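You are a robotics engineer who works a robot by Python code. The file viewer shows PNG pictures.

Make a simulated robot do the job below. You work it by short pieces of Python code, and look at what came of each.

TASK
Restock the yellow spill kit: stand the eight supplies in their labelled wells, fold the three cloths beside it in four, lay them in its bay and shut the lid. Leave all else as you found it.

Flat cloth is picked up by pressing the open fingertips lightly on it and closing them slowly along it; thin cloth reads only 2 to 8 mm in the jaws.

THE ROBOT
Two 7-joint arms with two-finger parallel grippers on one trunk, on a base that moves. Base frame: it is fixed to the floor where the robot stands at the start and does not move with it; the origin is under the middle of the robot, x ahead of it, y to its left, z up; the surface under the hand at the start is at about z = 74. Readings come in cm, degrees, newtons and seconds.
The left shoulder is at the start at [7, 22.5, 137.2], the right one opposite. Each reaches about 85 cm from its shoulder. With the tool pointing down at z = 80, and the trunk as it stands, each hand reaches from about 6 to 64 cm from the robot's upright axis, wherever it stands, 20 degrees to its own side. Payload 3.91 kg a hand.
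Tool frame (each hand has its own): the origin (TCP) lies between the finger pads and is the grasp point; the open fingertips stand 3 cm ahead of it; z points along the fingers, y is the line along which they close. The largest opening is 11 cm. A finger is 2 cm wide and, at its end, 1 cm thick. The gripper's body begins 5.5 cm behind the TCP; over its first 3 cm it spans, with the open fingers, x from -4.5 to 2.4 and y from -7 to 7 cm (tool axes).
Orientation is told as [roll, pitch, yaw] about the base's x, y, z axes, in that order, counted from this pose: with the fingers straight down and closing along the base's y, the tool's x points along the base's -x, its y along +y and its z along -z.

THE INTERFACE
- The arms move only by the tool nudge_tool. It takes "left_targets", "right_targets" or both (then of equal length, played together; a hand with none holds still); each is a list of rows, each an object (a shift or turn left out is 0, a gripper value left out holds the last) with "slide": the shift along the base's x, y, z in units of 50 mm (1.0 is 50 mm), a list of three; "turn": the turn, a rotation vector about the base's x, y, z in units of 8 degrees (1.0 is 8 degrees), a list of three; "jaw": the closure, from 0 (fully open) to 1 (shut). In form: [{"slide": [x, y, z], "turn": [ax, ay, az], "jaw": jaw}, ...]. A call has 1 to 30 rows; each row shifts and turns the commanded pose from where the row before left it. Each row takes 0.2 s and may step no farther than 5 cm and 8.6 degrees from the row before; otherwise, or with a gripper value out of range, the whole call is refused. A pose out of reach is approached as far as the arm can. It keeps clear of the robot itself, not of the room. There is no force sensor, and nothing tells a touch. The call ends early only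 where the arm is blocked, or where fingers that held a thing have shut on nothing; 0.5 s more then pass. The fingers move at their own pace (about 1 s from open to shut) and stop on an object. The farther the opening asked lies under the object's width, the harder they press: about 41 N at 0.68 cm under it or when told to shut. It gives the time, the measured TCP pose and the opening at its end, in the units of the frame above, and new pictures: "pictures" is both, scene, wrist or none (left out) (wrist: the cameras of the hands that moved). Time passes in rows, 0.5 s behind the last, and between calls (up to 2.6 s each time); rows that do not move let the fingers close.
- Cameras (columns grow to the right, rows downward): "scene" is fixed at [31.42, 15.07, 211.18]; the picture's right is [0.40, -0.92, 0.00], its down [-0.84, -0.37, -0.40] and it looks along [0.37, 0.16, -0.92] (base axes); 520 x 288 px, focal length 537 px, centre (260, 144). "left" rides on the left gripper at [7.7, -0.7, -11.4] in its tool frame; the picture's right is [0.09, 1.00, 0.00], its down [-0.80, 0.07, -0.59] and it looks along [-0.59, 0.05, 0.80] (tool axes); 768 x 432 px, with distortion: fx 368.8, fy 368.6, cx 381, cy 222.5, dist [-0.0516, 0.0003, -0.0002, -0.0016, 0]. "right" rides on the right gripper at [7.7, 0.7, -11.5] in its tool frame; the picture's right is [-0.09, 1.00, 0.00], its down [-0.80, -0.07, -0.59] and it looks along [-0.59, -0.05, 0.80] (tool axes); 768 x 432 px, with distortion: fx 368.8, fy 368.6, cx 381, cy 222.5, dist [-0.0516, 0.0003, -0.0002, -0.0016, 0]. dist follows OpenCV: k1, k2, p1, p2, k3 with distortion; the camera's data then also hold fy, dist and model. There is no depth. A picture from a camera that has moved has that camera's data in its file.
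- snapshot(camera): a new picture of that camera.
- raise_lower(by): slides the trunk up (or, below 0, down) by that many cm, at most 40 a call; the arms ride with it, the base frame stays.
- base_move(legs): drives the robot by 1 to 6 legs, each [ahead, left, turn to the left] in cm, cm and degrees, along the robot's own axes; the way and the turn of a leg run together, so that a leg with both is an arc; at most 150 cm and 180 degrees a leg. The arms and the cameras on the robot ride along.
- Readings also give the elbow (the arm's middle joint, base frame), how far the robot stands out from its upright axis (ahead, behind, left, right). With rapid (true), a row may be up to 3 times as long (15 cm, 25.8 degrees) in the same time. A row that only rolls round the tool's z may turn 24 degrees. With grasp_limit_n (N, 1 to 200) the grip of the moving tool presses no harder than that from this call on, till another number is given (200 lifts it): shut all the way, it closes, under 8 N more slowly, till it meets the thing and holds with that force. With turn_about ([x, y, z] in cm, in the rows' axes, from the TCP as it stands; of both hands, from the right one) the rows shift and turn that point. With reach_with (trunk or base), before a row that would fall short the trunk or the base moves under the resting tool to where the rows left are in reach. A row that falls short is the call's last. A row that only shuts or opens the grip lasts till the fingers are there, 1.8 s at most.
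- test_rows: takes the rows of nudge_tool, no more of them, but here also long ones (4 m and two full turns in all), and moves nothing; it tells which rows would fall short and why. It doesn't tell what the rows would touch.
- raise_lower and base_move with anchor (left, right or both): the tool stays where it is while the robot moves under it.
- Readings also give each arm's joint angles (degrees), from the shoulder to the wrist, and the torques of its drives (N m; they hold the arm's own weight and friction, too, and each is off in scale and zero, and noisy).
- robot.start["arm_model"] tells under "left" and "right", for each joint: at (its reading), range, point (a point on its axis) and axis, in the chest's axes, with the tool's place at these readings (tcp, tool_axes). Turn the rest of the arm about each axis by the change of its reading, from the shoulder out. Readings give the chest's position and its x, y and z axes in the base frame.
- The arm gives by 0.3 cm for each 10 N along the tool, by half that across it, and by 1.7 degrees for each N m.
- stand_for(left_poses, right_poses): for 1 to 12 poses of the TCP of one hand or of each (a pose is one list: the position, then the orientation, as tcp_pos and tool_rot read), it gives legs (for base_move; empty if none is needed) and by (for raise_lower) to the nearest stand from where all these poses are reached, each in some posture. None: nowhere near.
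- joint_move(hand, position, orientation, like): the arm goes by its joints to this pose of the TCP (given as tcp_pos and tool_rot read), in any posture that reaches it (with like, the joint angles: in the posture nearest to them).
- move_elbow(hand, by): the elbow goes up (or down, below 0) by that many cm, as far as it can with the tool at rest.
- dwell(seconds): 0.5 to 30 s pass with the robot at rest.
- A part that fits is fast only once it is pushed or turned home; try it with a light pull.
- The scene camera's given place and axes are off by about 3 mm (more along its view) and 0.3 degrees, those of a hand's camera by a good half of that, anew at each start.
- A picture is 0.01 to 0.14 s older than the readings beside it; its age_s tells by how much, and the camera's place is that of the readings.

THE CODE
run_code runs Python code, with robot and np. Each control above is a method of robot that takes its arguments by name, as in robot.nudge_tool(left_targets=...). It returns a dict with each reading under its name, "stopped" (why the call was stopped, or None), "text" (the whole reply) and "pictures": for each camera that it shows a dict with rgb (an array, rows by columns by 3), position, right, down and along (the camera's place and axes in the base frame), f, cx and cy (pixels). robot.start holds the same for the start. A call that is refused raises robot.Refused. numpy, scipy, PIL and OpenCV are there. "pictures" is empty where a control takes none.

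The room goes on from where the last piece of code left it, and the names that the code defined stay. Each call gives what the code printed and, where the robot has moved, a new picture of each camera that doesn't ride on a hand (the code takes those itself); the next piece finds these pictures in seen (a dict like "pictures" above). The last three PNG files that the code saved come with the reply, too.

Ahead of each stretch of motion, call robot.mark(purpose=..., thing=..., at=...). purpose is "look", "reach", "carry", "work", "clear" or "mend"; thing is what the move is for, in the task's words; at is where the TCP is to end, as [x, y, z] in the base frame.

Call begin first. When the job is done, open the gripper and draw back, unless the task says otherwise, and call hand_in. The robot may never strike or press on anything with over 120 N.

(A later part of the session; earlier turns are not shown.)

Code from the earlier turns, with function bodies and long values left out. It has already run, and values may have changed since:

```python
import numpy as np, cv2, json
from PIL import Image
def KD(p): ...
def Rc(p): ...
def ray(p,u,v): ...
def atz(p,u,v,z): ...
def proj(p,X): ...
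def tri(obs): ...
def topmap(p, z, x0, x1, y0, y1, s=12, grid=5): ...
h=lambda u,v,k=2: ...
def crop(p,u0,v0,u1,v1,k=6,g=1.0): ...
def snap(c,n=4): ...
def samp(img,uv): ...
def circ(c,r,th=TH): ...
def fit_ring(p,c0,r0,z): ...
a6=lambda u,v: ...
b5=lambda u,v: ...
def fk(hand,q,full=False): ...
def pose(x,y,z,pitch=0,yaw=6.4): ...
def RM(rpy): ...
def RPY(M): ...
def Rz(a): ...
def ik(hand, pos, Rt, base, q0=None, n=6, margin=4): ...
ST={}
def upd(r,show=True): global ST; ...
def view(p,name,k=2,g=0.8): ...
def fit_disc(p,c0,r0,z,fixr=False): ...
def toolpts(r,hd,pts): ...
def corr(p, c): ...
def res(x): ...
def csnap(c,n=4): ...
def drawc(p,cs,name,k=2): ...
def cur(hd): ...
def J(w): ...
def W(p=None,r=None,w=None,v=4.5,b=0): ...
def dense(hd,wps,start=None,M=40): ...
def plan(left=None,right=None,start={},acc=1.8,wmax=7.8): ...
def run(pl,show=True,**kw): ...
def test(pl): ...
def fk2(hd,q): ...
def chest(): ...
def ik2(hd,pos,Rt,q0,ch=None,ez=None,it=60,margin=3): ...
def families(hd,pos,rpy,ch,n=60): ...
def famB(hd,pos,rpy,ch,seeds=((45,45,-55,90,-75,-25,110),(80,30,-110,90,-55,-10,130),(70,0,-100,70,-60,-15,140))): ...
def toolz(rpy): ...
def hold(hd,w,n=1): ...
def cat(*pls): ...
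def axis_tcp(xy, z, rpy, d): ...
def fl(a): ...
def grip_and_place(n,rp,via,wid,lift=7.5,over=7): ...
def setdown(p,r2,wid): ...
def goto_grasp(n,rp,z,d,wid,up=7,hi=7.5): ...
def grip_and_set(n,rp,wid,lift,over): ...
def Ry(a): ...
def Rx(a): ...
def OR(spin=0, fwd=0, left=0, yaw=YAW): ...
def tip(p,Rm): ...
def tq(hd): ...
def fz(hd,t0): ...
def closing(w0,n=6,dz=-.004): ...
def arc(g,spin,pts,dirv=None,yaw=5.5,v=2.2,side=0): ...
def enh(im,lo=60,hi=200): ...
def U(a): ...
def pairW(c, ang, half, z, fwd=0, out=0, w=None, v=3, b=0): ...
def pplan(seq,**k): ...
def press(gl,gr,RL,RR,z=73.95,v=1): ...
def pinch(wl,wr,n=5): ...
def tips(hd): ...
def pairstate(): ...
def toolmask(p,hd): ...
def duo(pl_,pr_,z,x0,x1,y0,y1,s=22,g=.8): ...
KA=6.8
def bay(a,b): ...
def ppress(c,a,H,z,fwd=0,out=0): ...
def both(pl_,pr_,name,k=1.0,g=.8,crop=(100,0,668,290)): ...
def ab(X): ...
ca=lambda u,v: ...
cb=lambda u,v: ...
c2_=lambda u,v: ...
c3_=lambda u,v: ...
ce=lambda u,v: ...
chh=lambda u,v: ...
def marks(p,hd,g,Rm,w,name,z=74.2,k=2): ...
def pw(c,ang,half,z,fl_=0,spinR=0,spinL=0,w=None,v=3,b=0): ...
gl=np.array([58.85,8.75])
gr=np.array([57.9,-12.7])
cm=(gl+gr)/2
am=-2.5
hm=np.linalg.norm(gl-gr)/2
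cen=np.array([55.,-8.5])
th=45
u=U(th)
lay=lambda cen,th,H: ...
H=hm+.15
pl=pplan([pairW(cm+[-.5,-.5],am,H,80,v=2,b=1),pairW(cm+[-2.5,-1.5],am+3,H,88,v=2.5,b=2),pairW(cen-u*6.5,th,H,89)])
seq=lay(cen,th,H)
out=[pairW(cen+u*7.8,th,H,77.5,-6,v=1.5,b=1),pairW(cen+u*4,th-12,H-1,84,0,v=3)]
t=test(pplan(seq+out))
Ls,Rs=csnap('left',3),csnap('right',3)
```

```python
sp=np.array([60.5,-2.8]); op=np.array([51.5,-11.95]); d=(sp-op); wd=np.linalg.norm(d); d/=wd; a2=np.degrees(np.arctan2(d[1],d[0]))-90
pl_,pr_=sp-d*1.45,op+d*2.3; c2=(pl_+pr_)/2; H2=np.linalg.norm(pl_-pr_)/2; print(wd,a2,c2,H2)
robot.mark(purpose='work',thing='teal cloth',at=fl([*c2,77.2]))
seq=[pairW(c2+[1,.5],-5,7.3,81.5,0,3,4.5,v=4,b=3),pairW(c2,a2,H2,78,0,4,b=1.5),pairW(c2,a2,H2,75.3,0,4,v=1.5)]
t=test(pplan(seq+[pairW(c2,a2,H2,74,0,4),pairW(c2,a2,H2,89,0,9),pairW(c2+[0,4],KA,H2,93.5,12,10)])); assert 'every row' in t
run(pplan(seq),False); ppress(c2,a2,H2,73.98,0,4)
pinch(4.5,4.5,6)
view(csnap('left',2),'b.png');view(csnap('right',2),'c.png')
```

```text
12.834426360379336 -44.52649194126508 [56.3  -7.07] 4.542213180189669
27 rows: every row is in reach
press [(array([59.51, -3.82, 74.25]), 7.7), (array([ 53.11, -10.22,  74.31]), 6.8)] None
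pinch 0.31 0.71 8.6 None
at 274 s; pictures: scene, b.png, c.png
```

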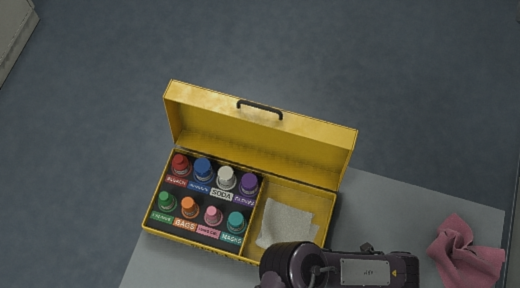

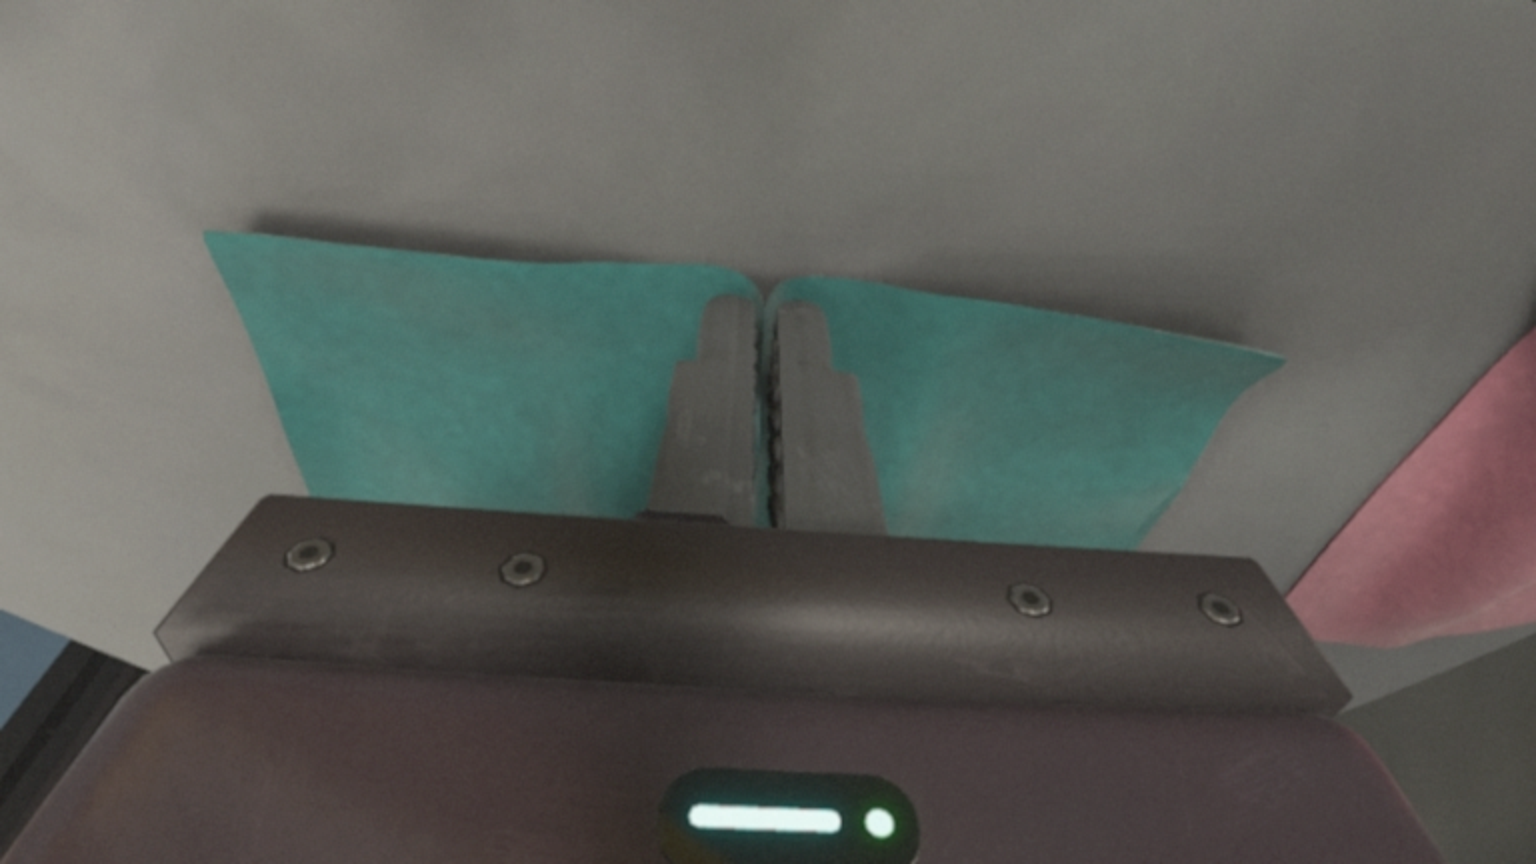

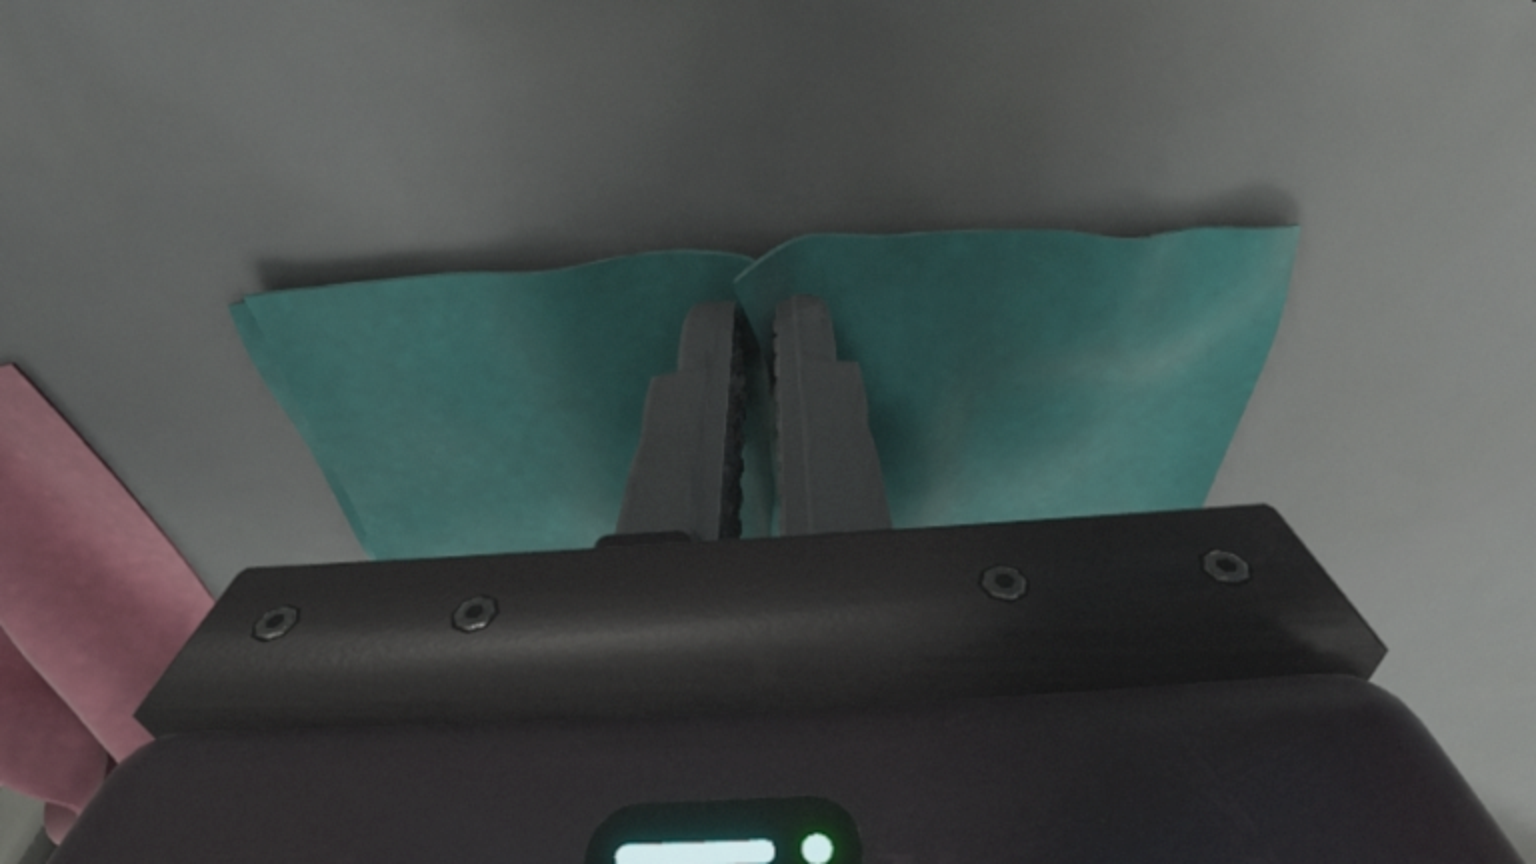

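```python
robot.mark(purpose='carry',thing='teal cloth',at=fl([*bay(6,9.5),79]))
pl=pplan([pairW(c2,a2,H2,74.7,0,4,0,v=.4),pairW(c2,a2,H2+.05,80,0,6,v=2),pairW(c2,a2,H2+.1,89,0,9,v=3,b=3),pairW(c2+[0,1.5],(a2+KA)/2,H2+.1,92.5,5,10,v=3,b=2),pairW(c2+[2,4],KA,H2+.1,93.5,12,10,v=3)]); t=test(pl); assert 'every row' in t
run(pl,False); both(csnap('left',2),csnap('right',2),'a.png'); print(ST['left_opening'],ST['right_opening'])
assert min(ST['left_opening'],ST['right_opening'])>.1
upd(robot.base_move(legs=[[0,9,0]]),False); print(ST['robot x, y, heading'])
pl=pplan([pairW(bay(18,9.5),KA,H2+.1,92.5,22,10,v=3)]); t=test(pl); assert 'every row' in t
run(pl); Lt,Rt=csnap('left',2),csnap('right',2); view(Lt,'b.png');view(Rt,'c.png')
```

```text
16 rows: every row is in reach
0.31 0.2
[12.99, 2.83, 6.1]
10 rows: every row is in reach
t 283.9 stopped None
  left [71.72, 28.46, 95.17] [21.9, -10.1, -83.4] open 0.31 q [99.0, 41.3, -117.0, 89.5, -47.2, -3.6, 50.9] elb [39.1, 47.0, 129.6]
  right [72.98, 18.22, 95.24] [-22.0, -10.1, 96.9] open 0.2 q [88.4, -0.4, -102.3, 61.7, -59.2, -10.9, 62.9] elb [52.0, -13.2, 125.5]
at 285 s; pictures: scene, a.png, b.png, c.png
```

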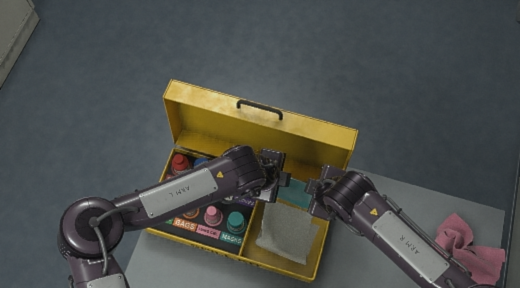

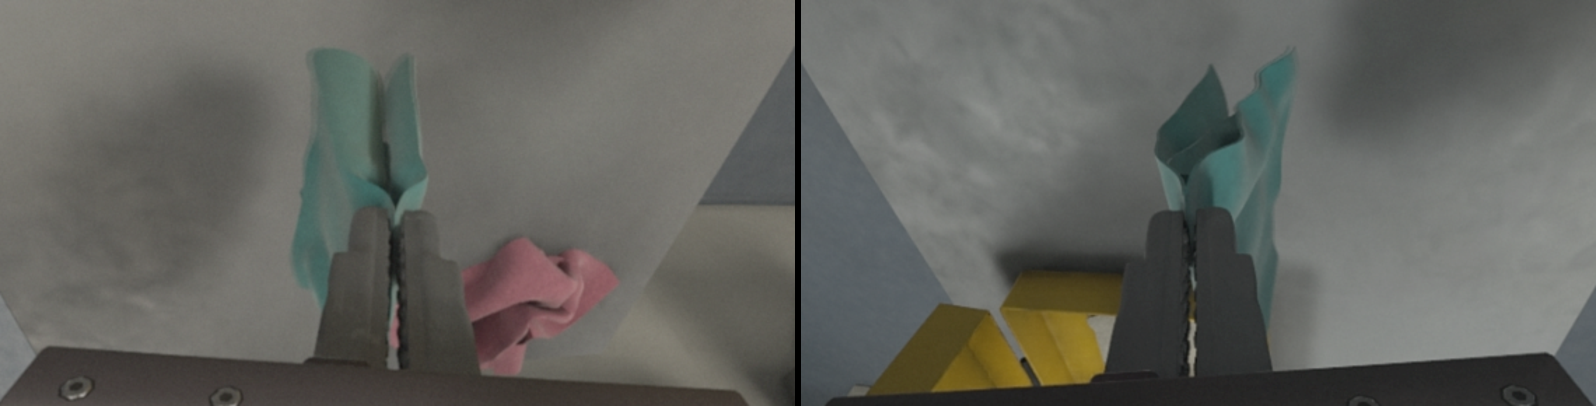

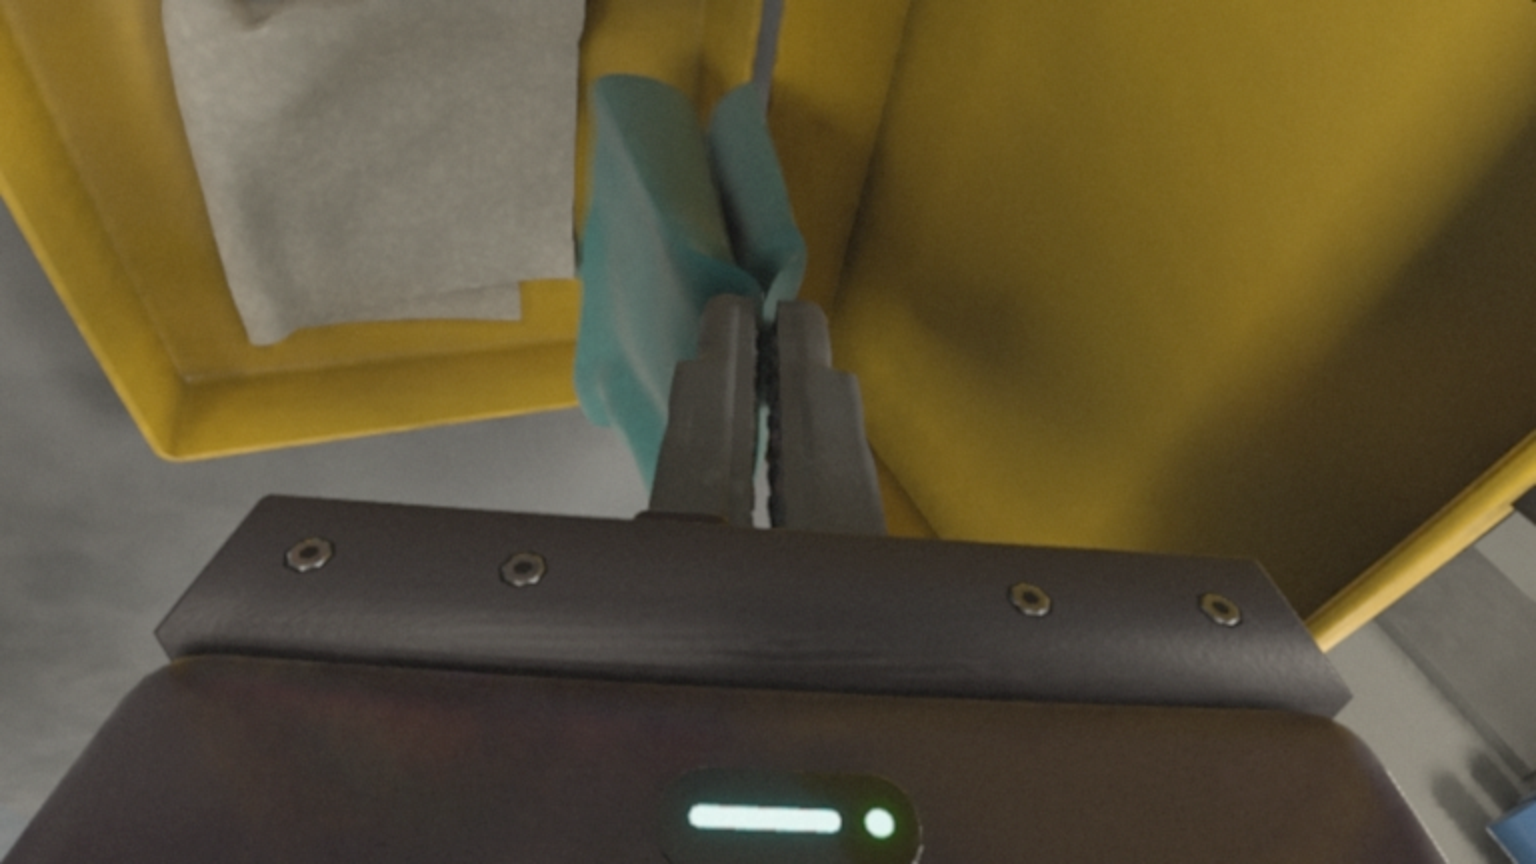

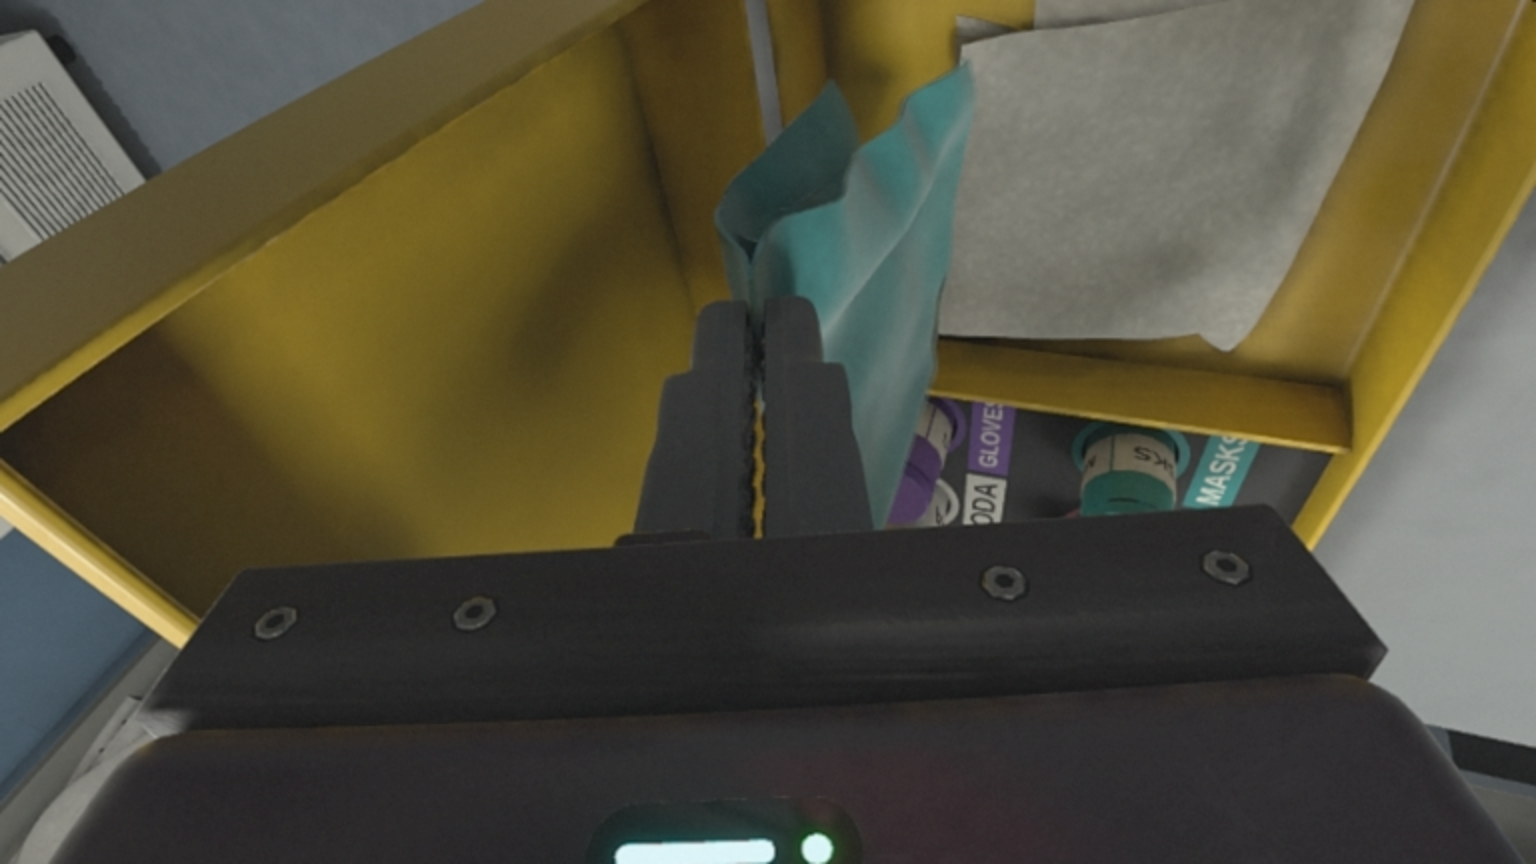

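```python
Lt,Rt=csnap('left',8),csnap('right',8)
def ecrop(p,u0,v0,u1,v1,k=6):
    a=p['rgb'][v0:v1,u0:u1].astype(float); lo,hi=np.percentile(a,1),np.percentile(a,99.5)
    a=(255*np.clip((a-lo)/(hi-lo),0,1)**.8).astype(np.uint8); return Image.fromarray(a).resize(((u1-u0)*k,(v1-v0)*k),Image.BICUBIC)
im=Image.new('RGB',(1600,1250)); im.paste(ecrop(Lt,270,20,420,270,5),(0,0)); im.paste(ecrop(Rt,340,20,505,270,5),(765,0)); im.save('a.png')
print(ab(tri([(Lt,*h(600,80)),(Rt,*h(937,370))])[0]),ab(tri([(Lt,*h(580,385)),(Rt,*h(968,65))])[0]))
```

```text
[16.39 15.17 80.9 ] [15.5   3.05 81.24]
at 285 s; pictures: a.png
```

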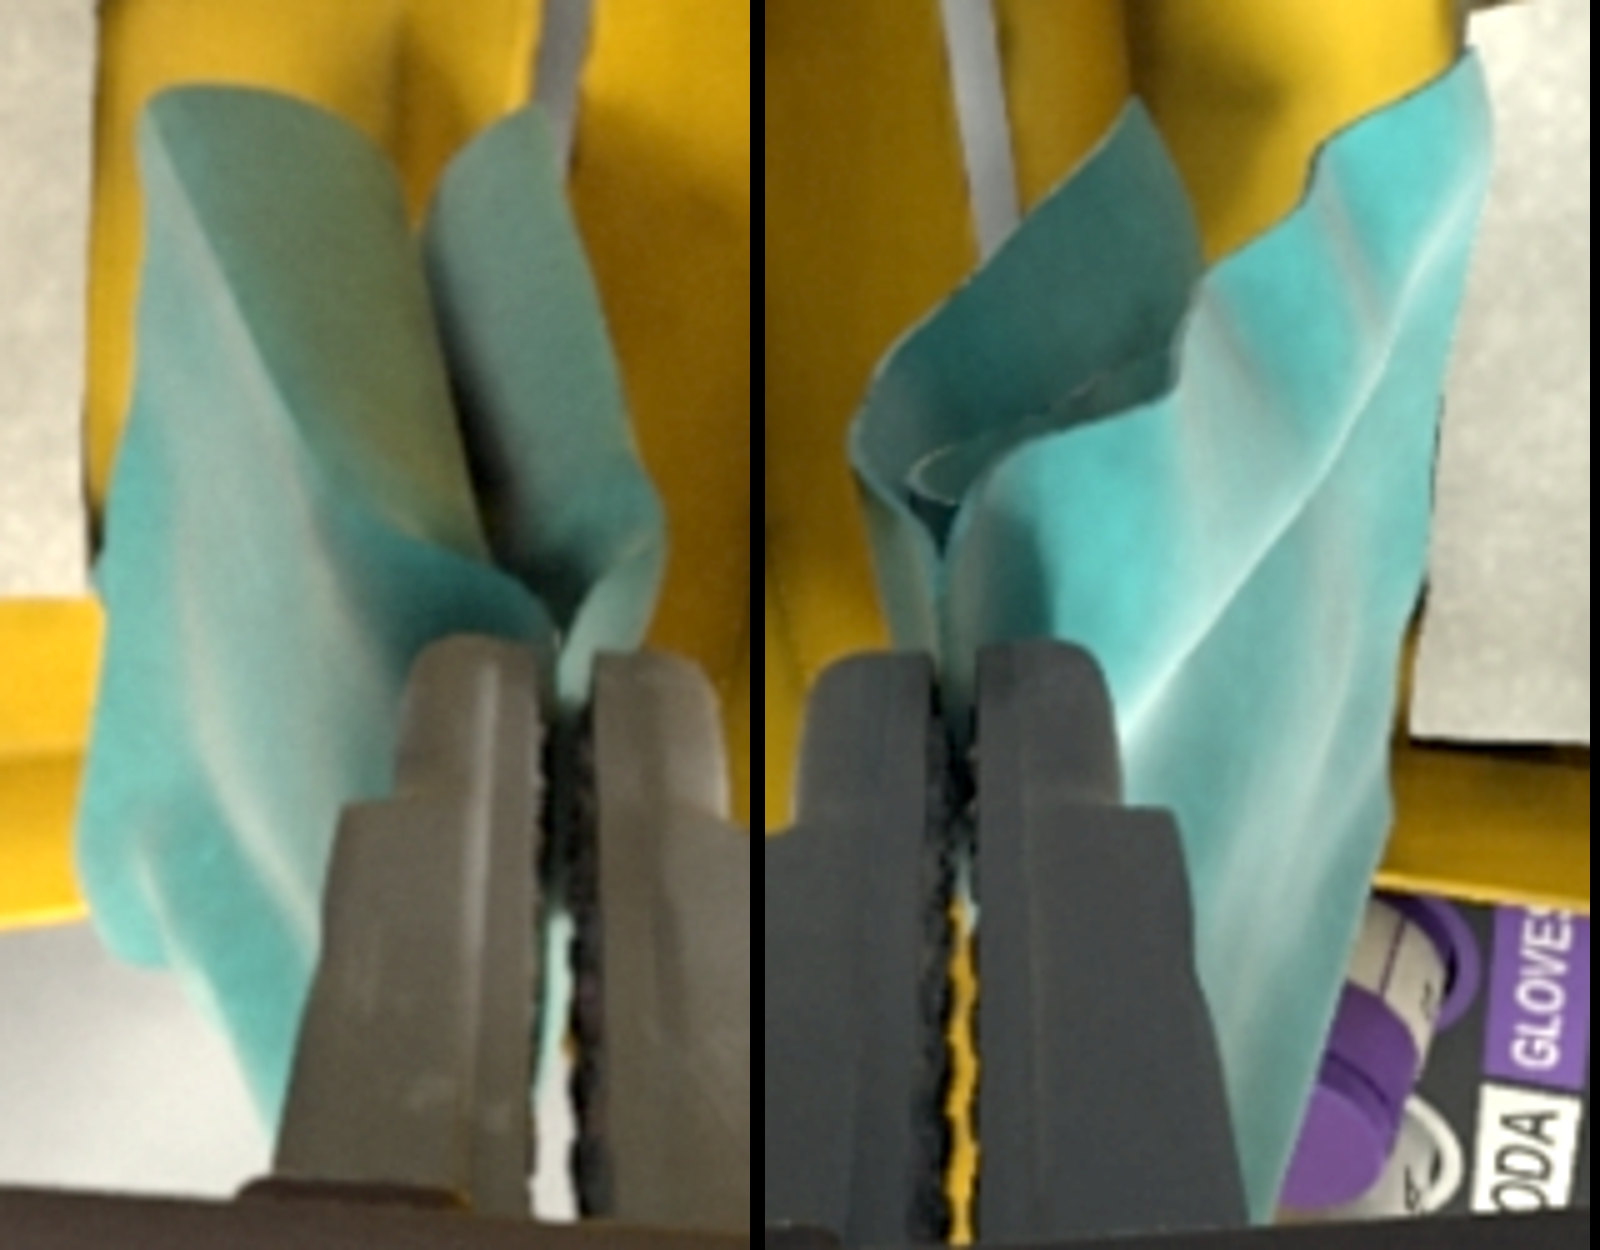

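```python
robot.mark(purpose='mend',thing='teal cloth',at=[50,0,78])
pc=np.array([54.,-4.]); a3=-45; u3=U(a3); H3=H2+.1
seq=[pairW([66,14],KA-8,H3,94,15,10,v=4,b=4),pairW(pc+u3*8.5,a3,H3,91,18,10,v=4,b=2),pairW(pc+u3*8,a3,H3,86,20,10,v=2,b=1),pairW(pc+u3*5,a3,H3,84.8,20,10,v=2,b=1.5),pairW(pc-u3*4.3,a3,H3,76.8,18,9,v=2,b=1),pairW(pc-u3*6,a3,H3,75.4,16,9,v=1.5)]
t=test(pplan(seq+[pairW(pc-u3*7,a3,H3,79,14,9)])); assert 'every row' in t
run(pplan(seq)); Lu,Ru=csnap('left',3),csnap('right',3); view(Lu,'b.png');view(Ru,'c.png')
```

```text
25 rows: every row is in reach
t 290.3 stopped None
  left [52.75, 4.4, 78.29] [16.1, -8.8, -134.9] open 0.31 q [80.5, 14.0, -125.3, 93.6, -34.2, -10.9, 25.3] elb [45.8, 34.9, 120.7]
  right [45.47, -2.79, 78.28] [-16.1, -9.1, 44.9] open 0.2 q [71.2, 18.7, -121.5, 110.5, -69.4, -46.4, 147.4] elb [50.3, -23.6, 116.4]
at 290 s; pictures: scene, b.png, c.png
```

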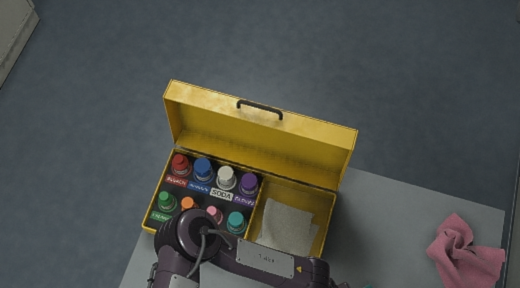

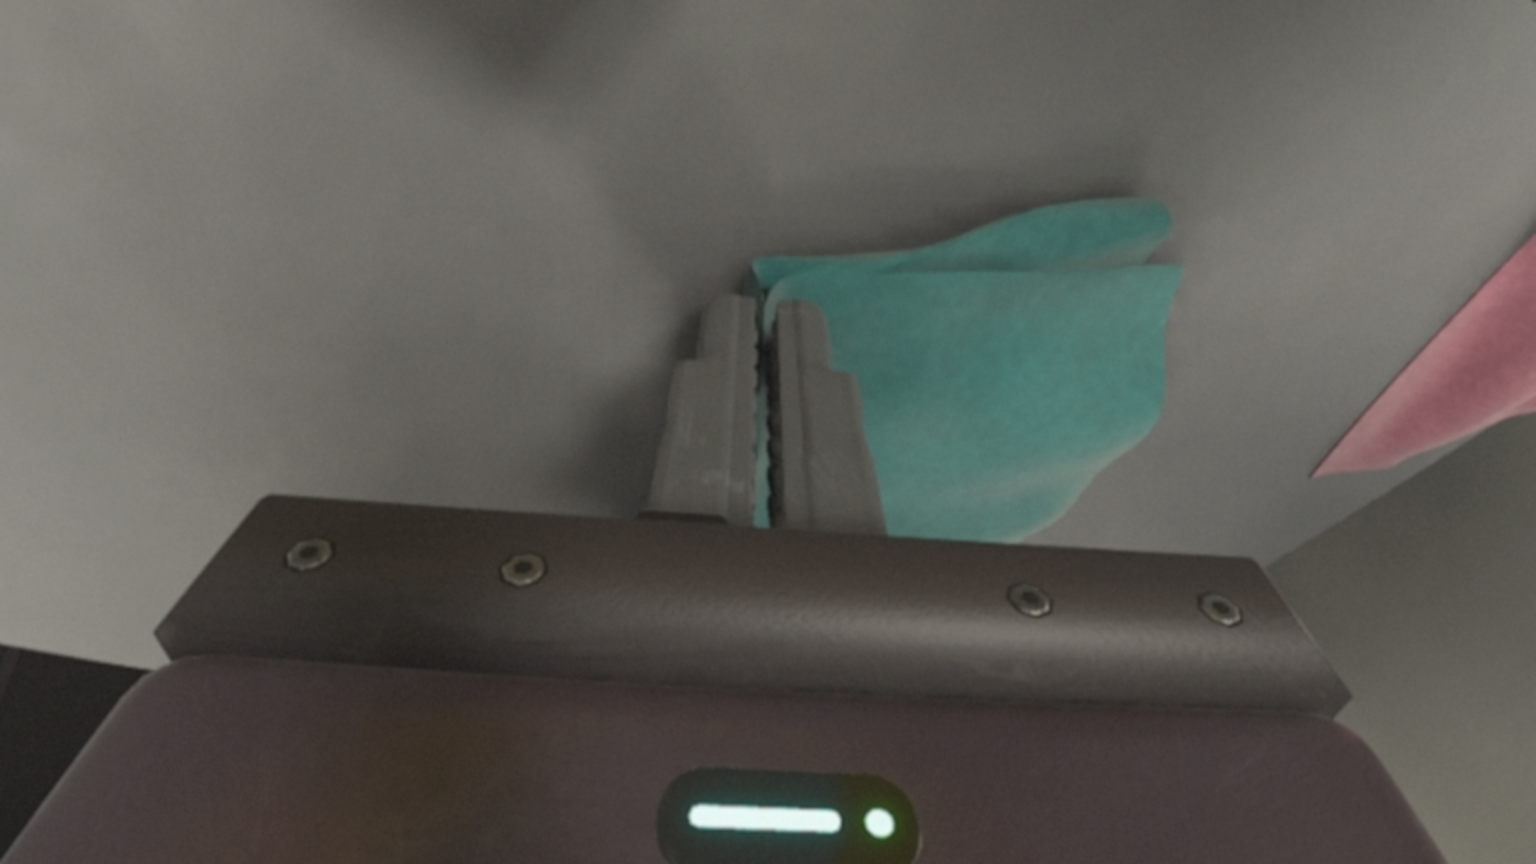

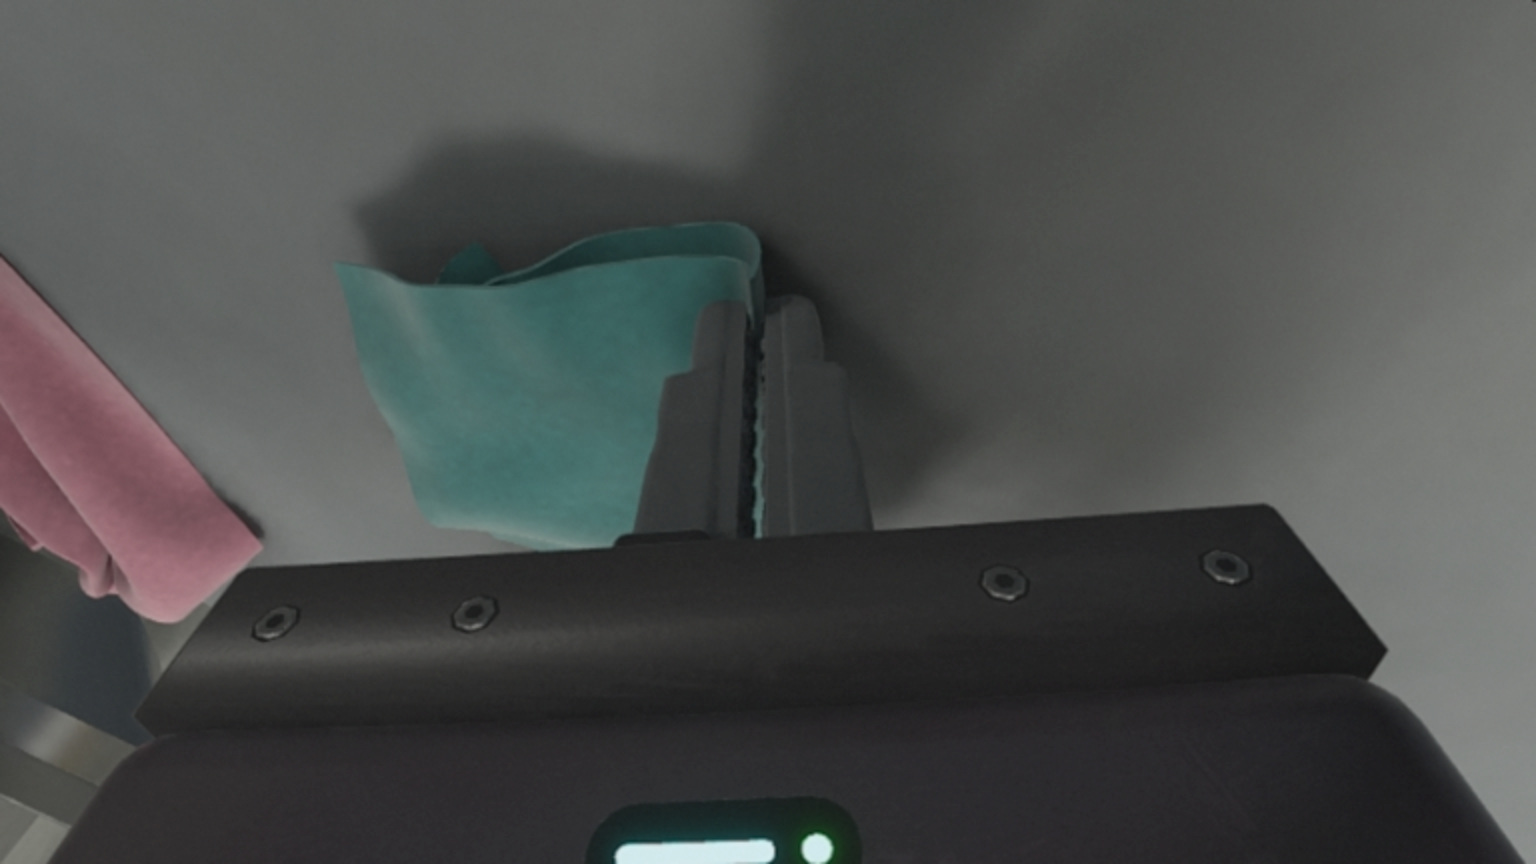

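```python
print('top corner',atz(Ru,*h(338,263),74.6),'under',atz(Ru,*h(478,245),74.3),'spine ends',atz(Lu,*h(1181,268),74.6),atz(Lu,*h(1170,215),74.5))
run({'left_targets':[{'jaw':J(2.2)}],'right_targets':[{'jaw':J(2.2)}]},False)
RL=OR(-90,0,0,-10); RR=OR(90,0,0,-10)
s0=pairW(pc-u3*6.5,a3,H3+.3,79,12,9,v=1.5,b=1)
pl=plan(left=[s0[0],W(tip([56,-3,84],RL),RL,3.4)],right=[s0[1],W(tip([51,-20,84],RR),RR,3.4)]); t=test(pl); assert 'every row' in t
run(pl); Lv,Rv=csnap('left',4),csnap('right',4); view(Lv,'b.png',g=.7);view(Rv,'c.png',g=.7); duo(Lv,Rv,74.4,42,68,-19,9,s=27,g=.7).save('a.png')
```

```text
top corner [ 53.79 -12.14  74.6 ] under [50.37 -9.29 74.3 ] spine ends [62.   -4.32 74.6 ] [62.17 -2.33 74.5 ]
9 rows: every row is in reach
t 293.6 stopped None
  left [56.0, -2.99, 86.99] [0.2, -0.2, -99.8] open 3.4 q [85.0, -8.9, -110.7, 73.4, -69.1, 0.5, 67.4] elb [47.3, 22.8, 123.6]
  right [50.94, -20.02, 86.98] [0.1, 0.1, 79.8] open 3.43 q [93.6, 63.8, -123.6, 120.6, -62.6, -13.6, 69.4] elb [40.0, -43.0, 126.7]
at 294 s; pictures: scene, b.png, c.png, a.png
```

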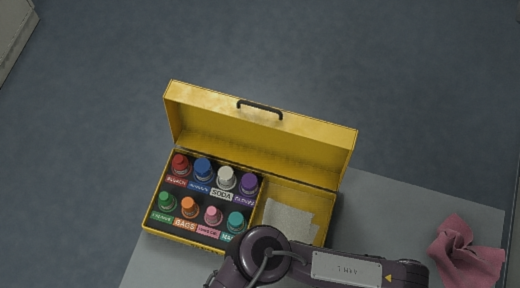

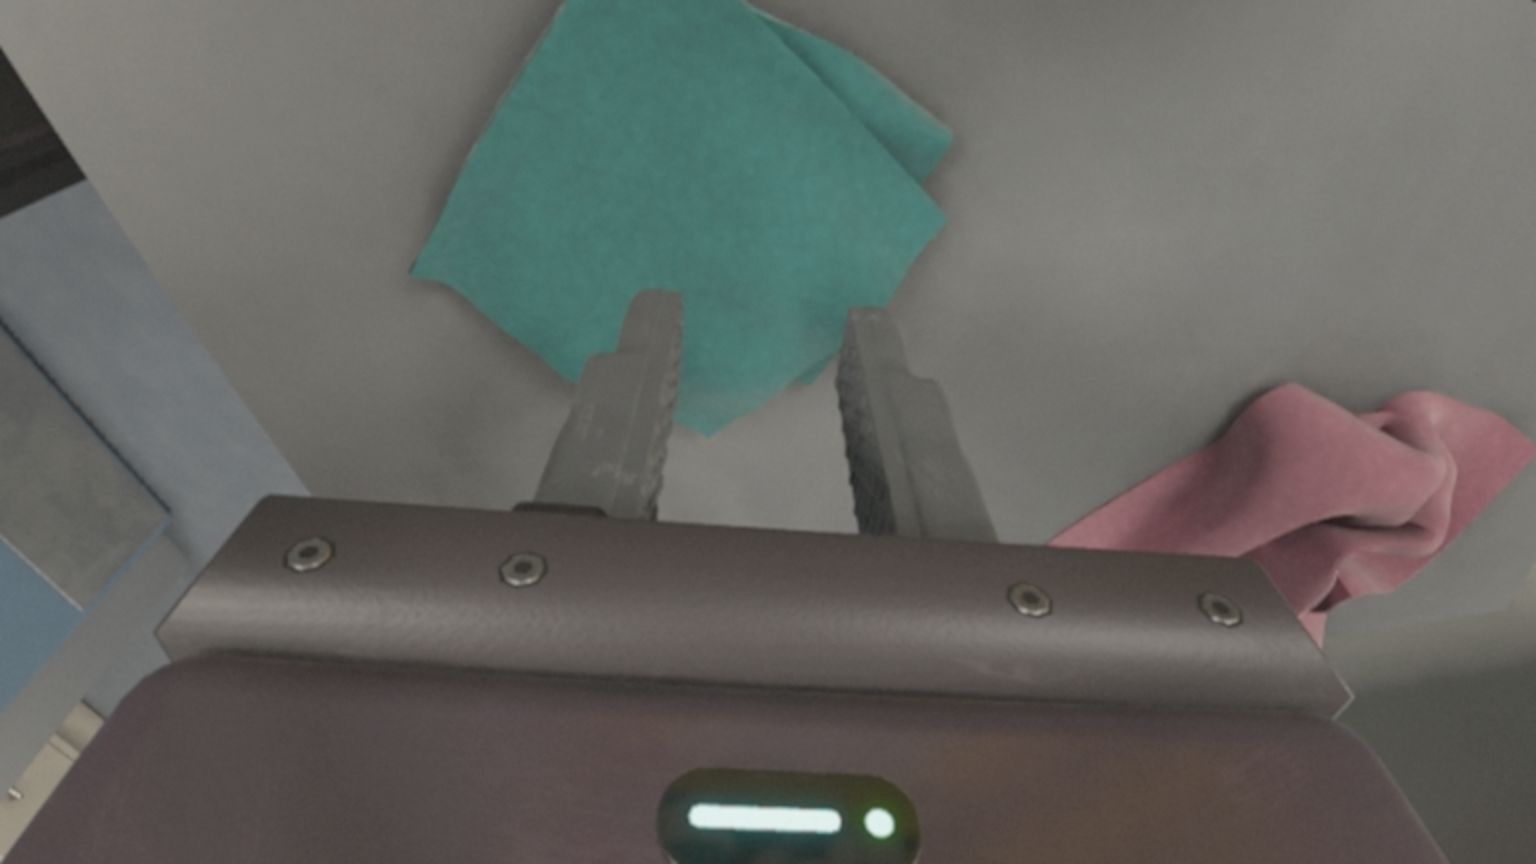

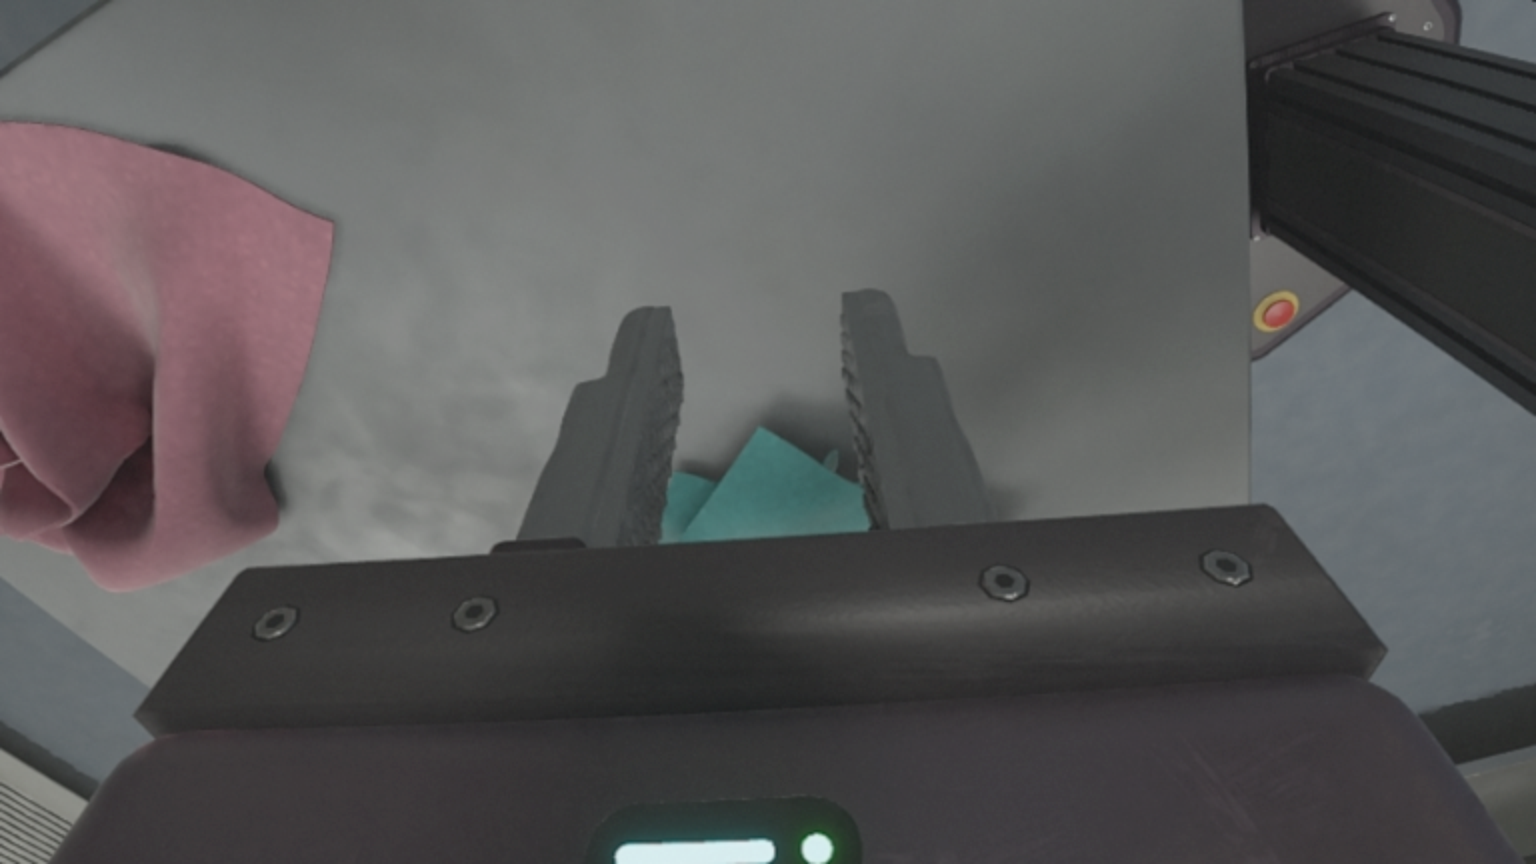

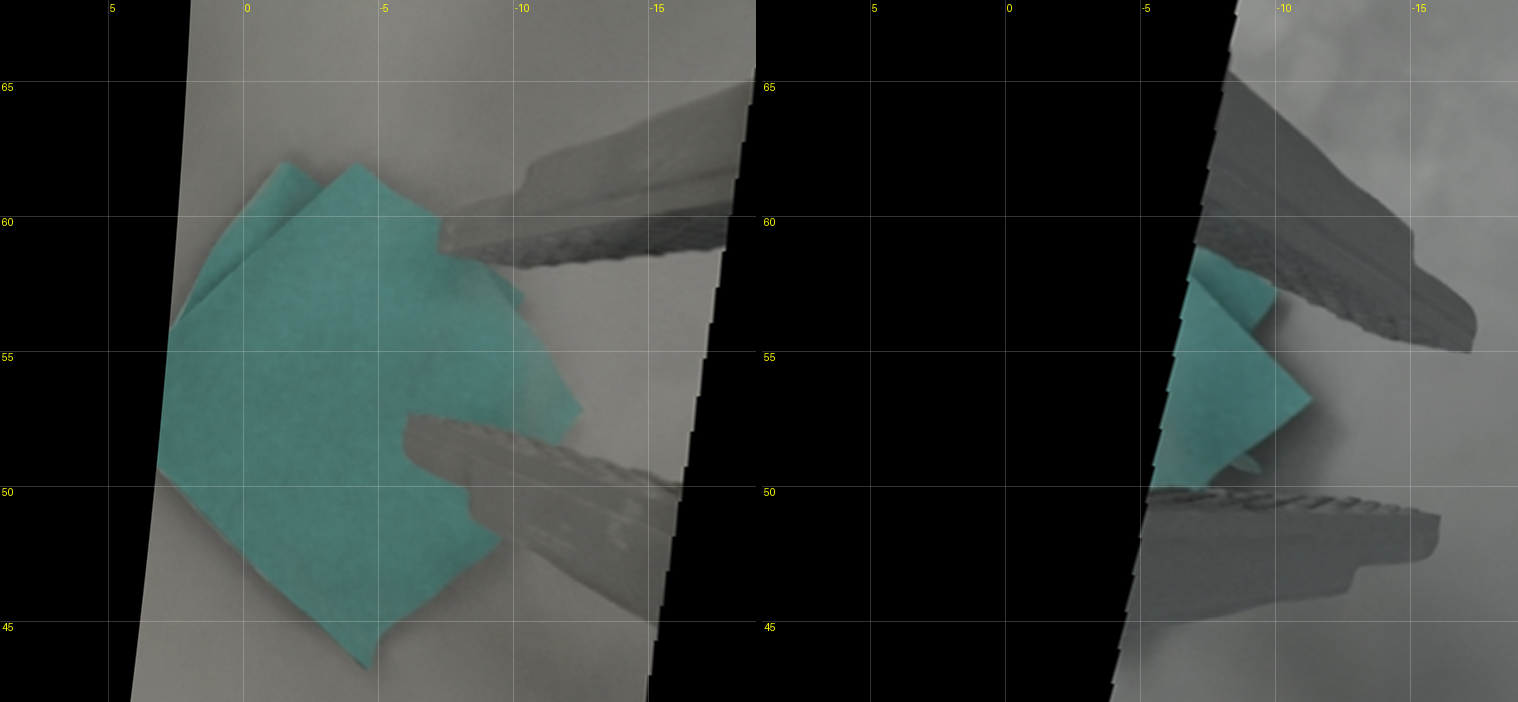

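```python
Ap,e=tri([(Lv,*h(709,437)),(Rv,*h(761,427))]); print(Ap,e, tri([(Lv,*h(810,385)),(Rv,*h(672,473))]))
gl=Ap[:2]+[-.05,1.15]; RL=OR(-90,0,0,2); RR=OR(90,0,0,0)
for bb in(0,):
    pl=plan(left=[W(tip([*(gl+[.5,1]),80],RL),RL,5.0,b=2),W(tip([*gl,75.8],RL),v=2),W(tip([*gl,74.15],RL),v=1),W(tip([50,8,88],RL))],right=[W(tip([52,-25,86],RR),RR,3.4),W(),W(),W()]); t=test(pl)
```

```text
[ 52.99 -11.93  75.3 ] [array([-0.1, -0. ]), array([-0.1,  0. ])] (array([ 57.14, -10.27,  74.71]), [array([1. , 0.2]), array([ 1. , -0.1])])
15 rows: left hand would fall short: row 4, 5, 6, 7 (row 4: the arm would meet the robot's body; short by 2.0 cm and 2.0 degrees; another posture of the arm reaches the last pose; with reach_with the robot looks for a place from which the rows are in reach)
at 294 s; pictures: scene
```

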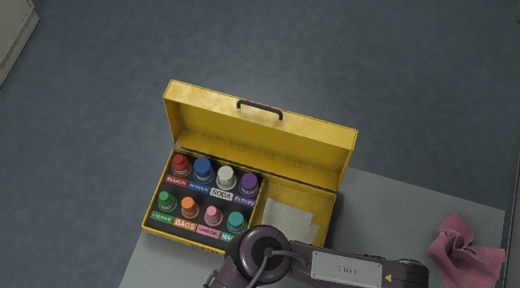

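```python
robot.mark(purpose='mend',thing='teal cloth',at=fl([*gl,77.2]))
upd(robot.base_move(legs=[[0,-7.5,0]]),False); print(ST['robot x, y, heading'])
pl=plan(left=[W(tip([*gl,79],RL),RL,5.0,b=2),W(tip([*gl,76.8],RL),v=2)]); t=test(pl); assert 'every row' in t
run(pl); Lw_=csnap('left',3); marks(Lw_,'left',gl,RL,5.0,'a.png',z=75.3)
```

```text
[13.69, -5.1, 6.3]
5 rows: every row is in reach
t 296.6 stopped None
  left [52.87, -10.8, 79.81] [-0.1, -0.1, -88.0] open 5.0 q [74.8, -9.8, -113.8, 71.6, -65.2, -7.8, 78.5] elb [47.0, 14.8, 118.5]
  right [51.81, -27.59, 86.97] [0.0, 0.1, 79.8] open 3.43 q [93.6, 63.7, -123.6, 120.6, -62.6, -13.8, 69.5] elb [40.9, -50.6, 126.7]
at 297 s; pictures: scene, a.png
```

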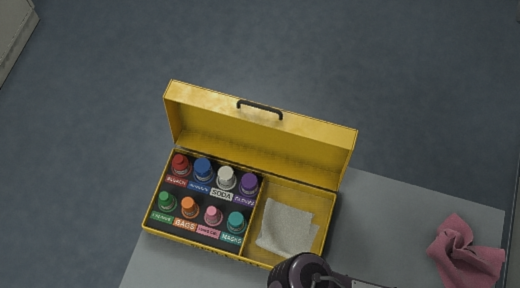

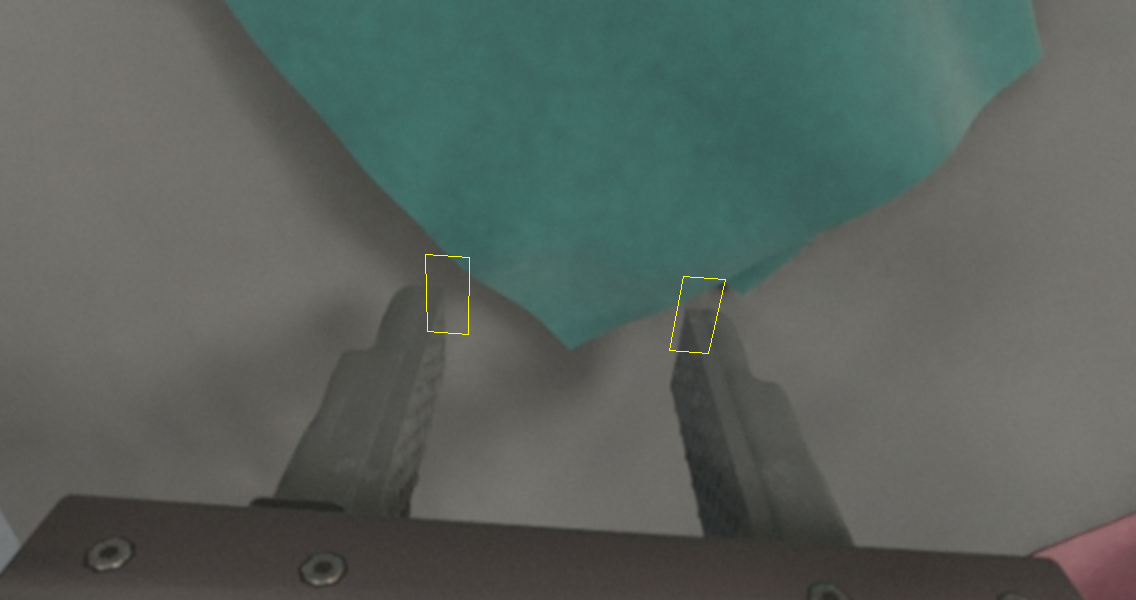

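```python
gl=np.array([52.95,-11.0])
run(plan(left=[W(tip([*gl,76.2],RL),RL,5.4,v=.5),W(tip([*gl,74.12],RL),v=1)]),False); print(tips('left'))
view(csnap('left',2),'a.png',1)
run({'left_targets':[{'slide':[0,0,.001],'jaw':J(w)} for w in(4.4,3.4,2.4,1.4,0)]+[{'slide':[0,0,-.001]}]*3},False); print(ST['left_opening'])
view(csnap('left',2),'b.png')
```

```text
[ 53.01 -10.9   74.16]
0.0
at 301 s; pictures: scene, a.png, b.png
```

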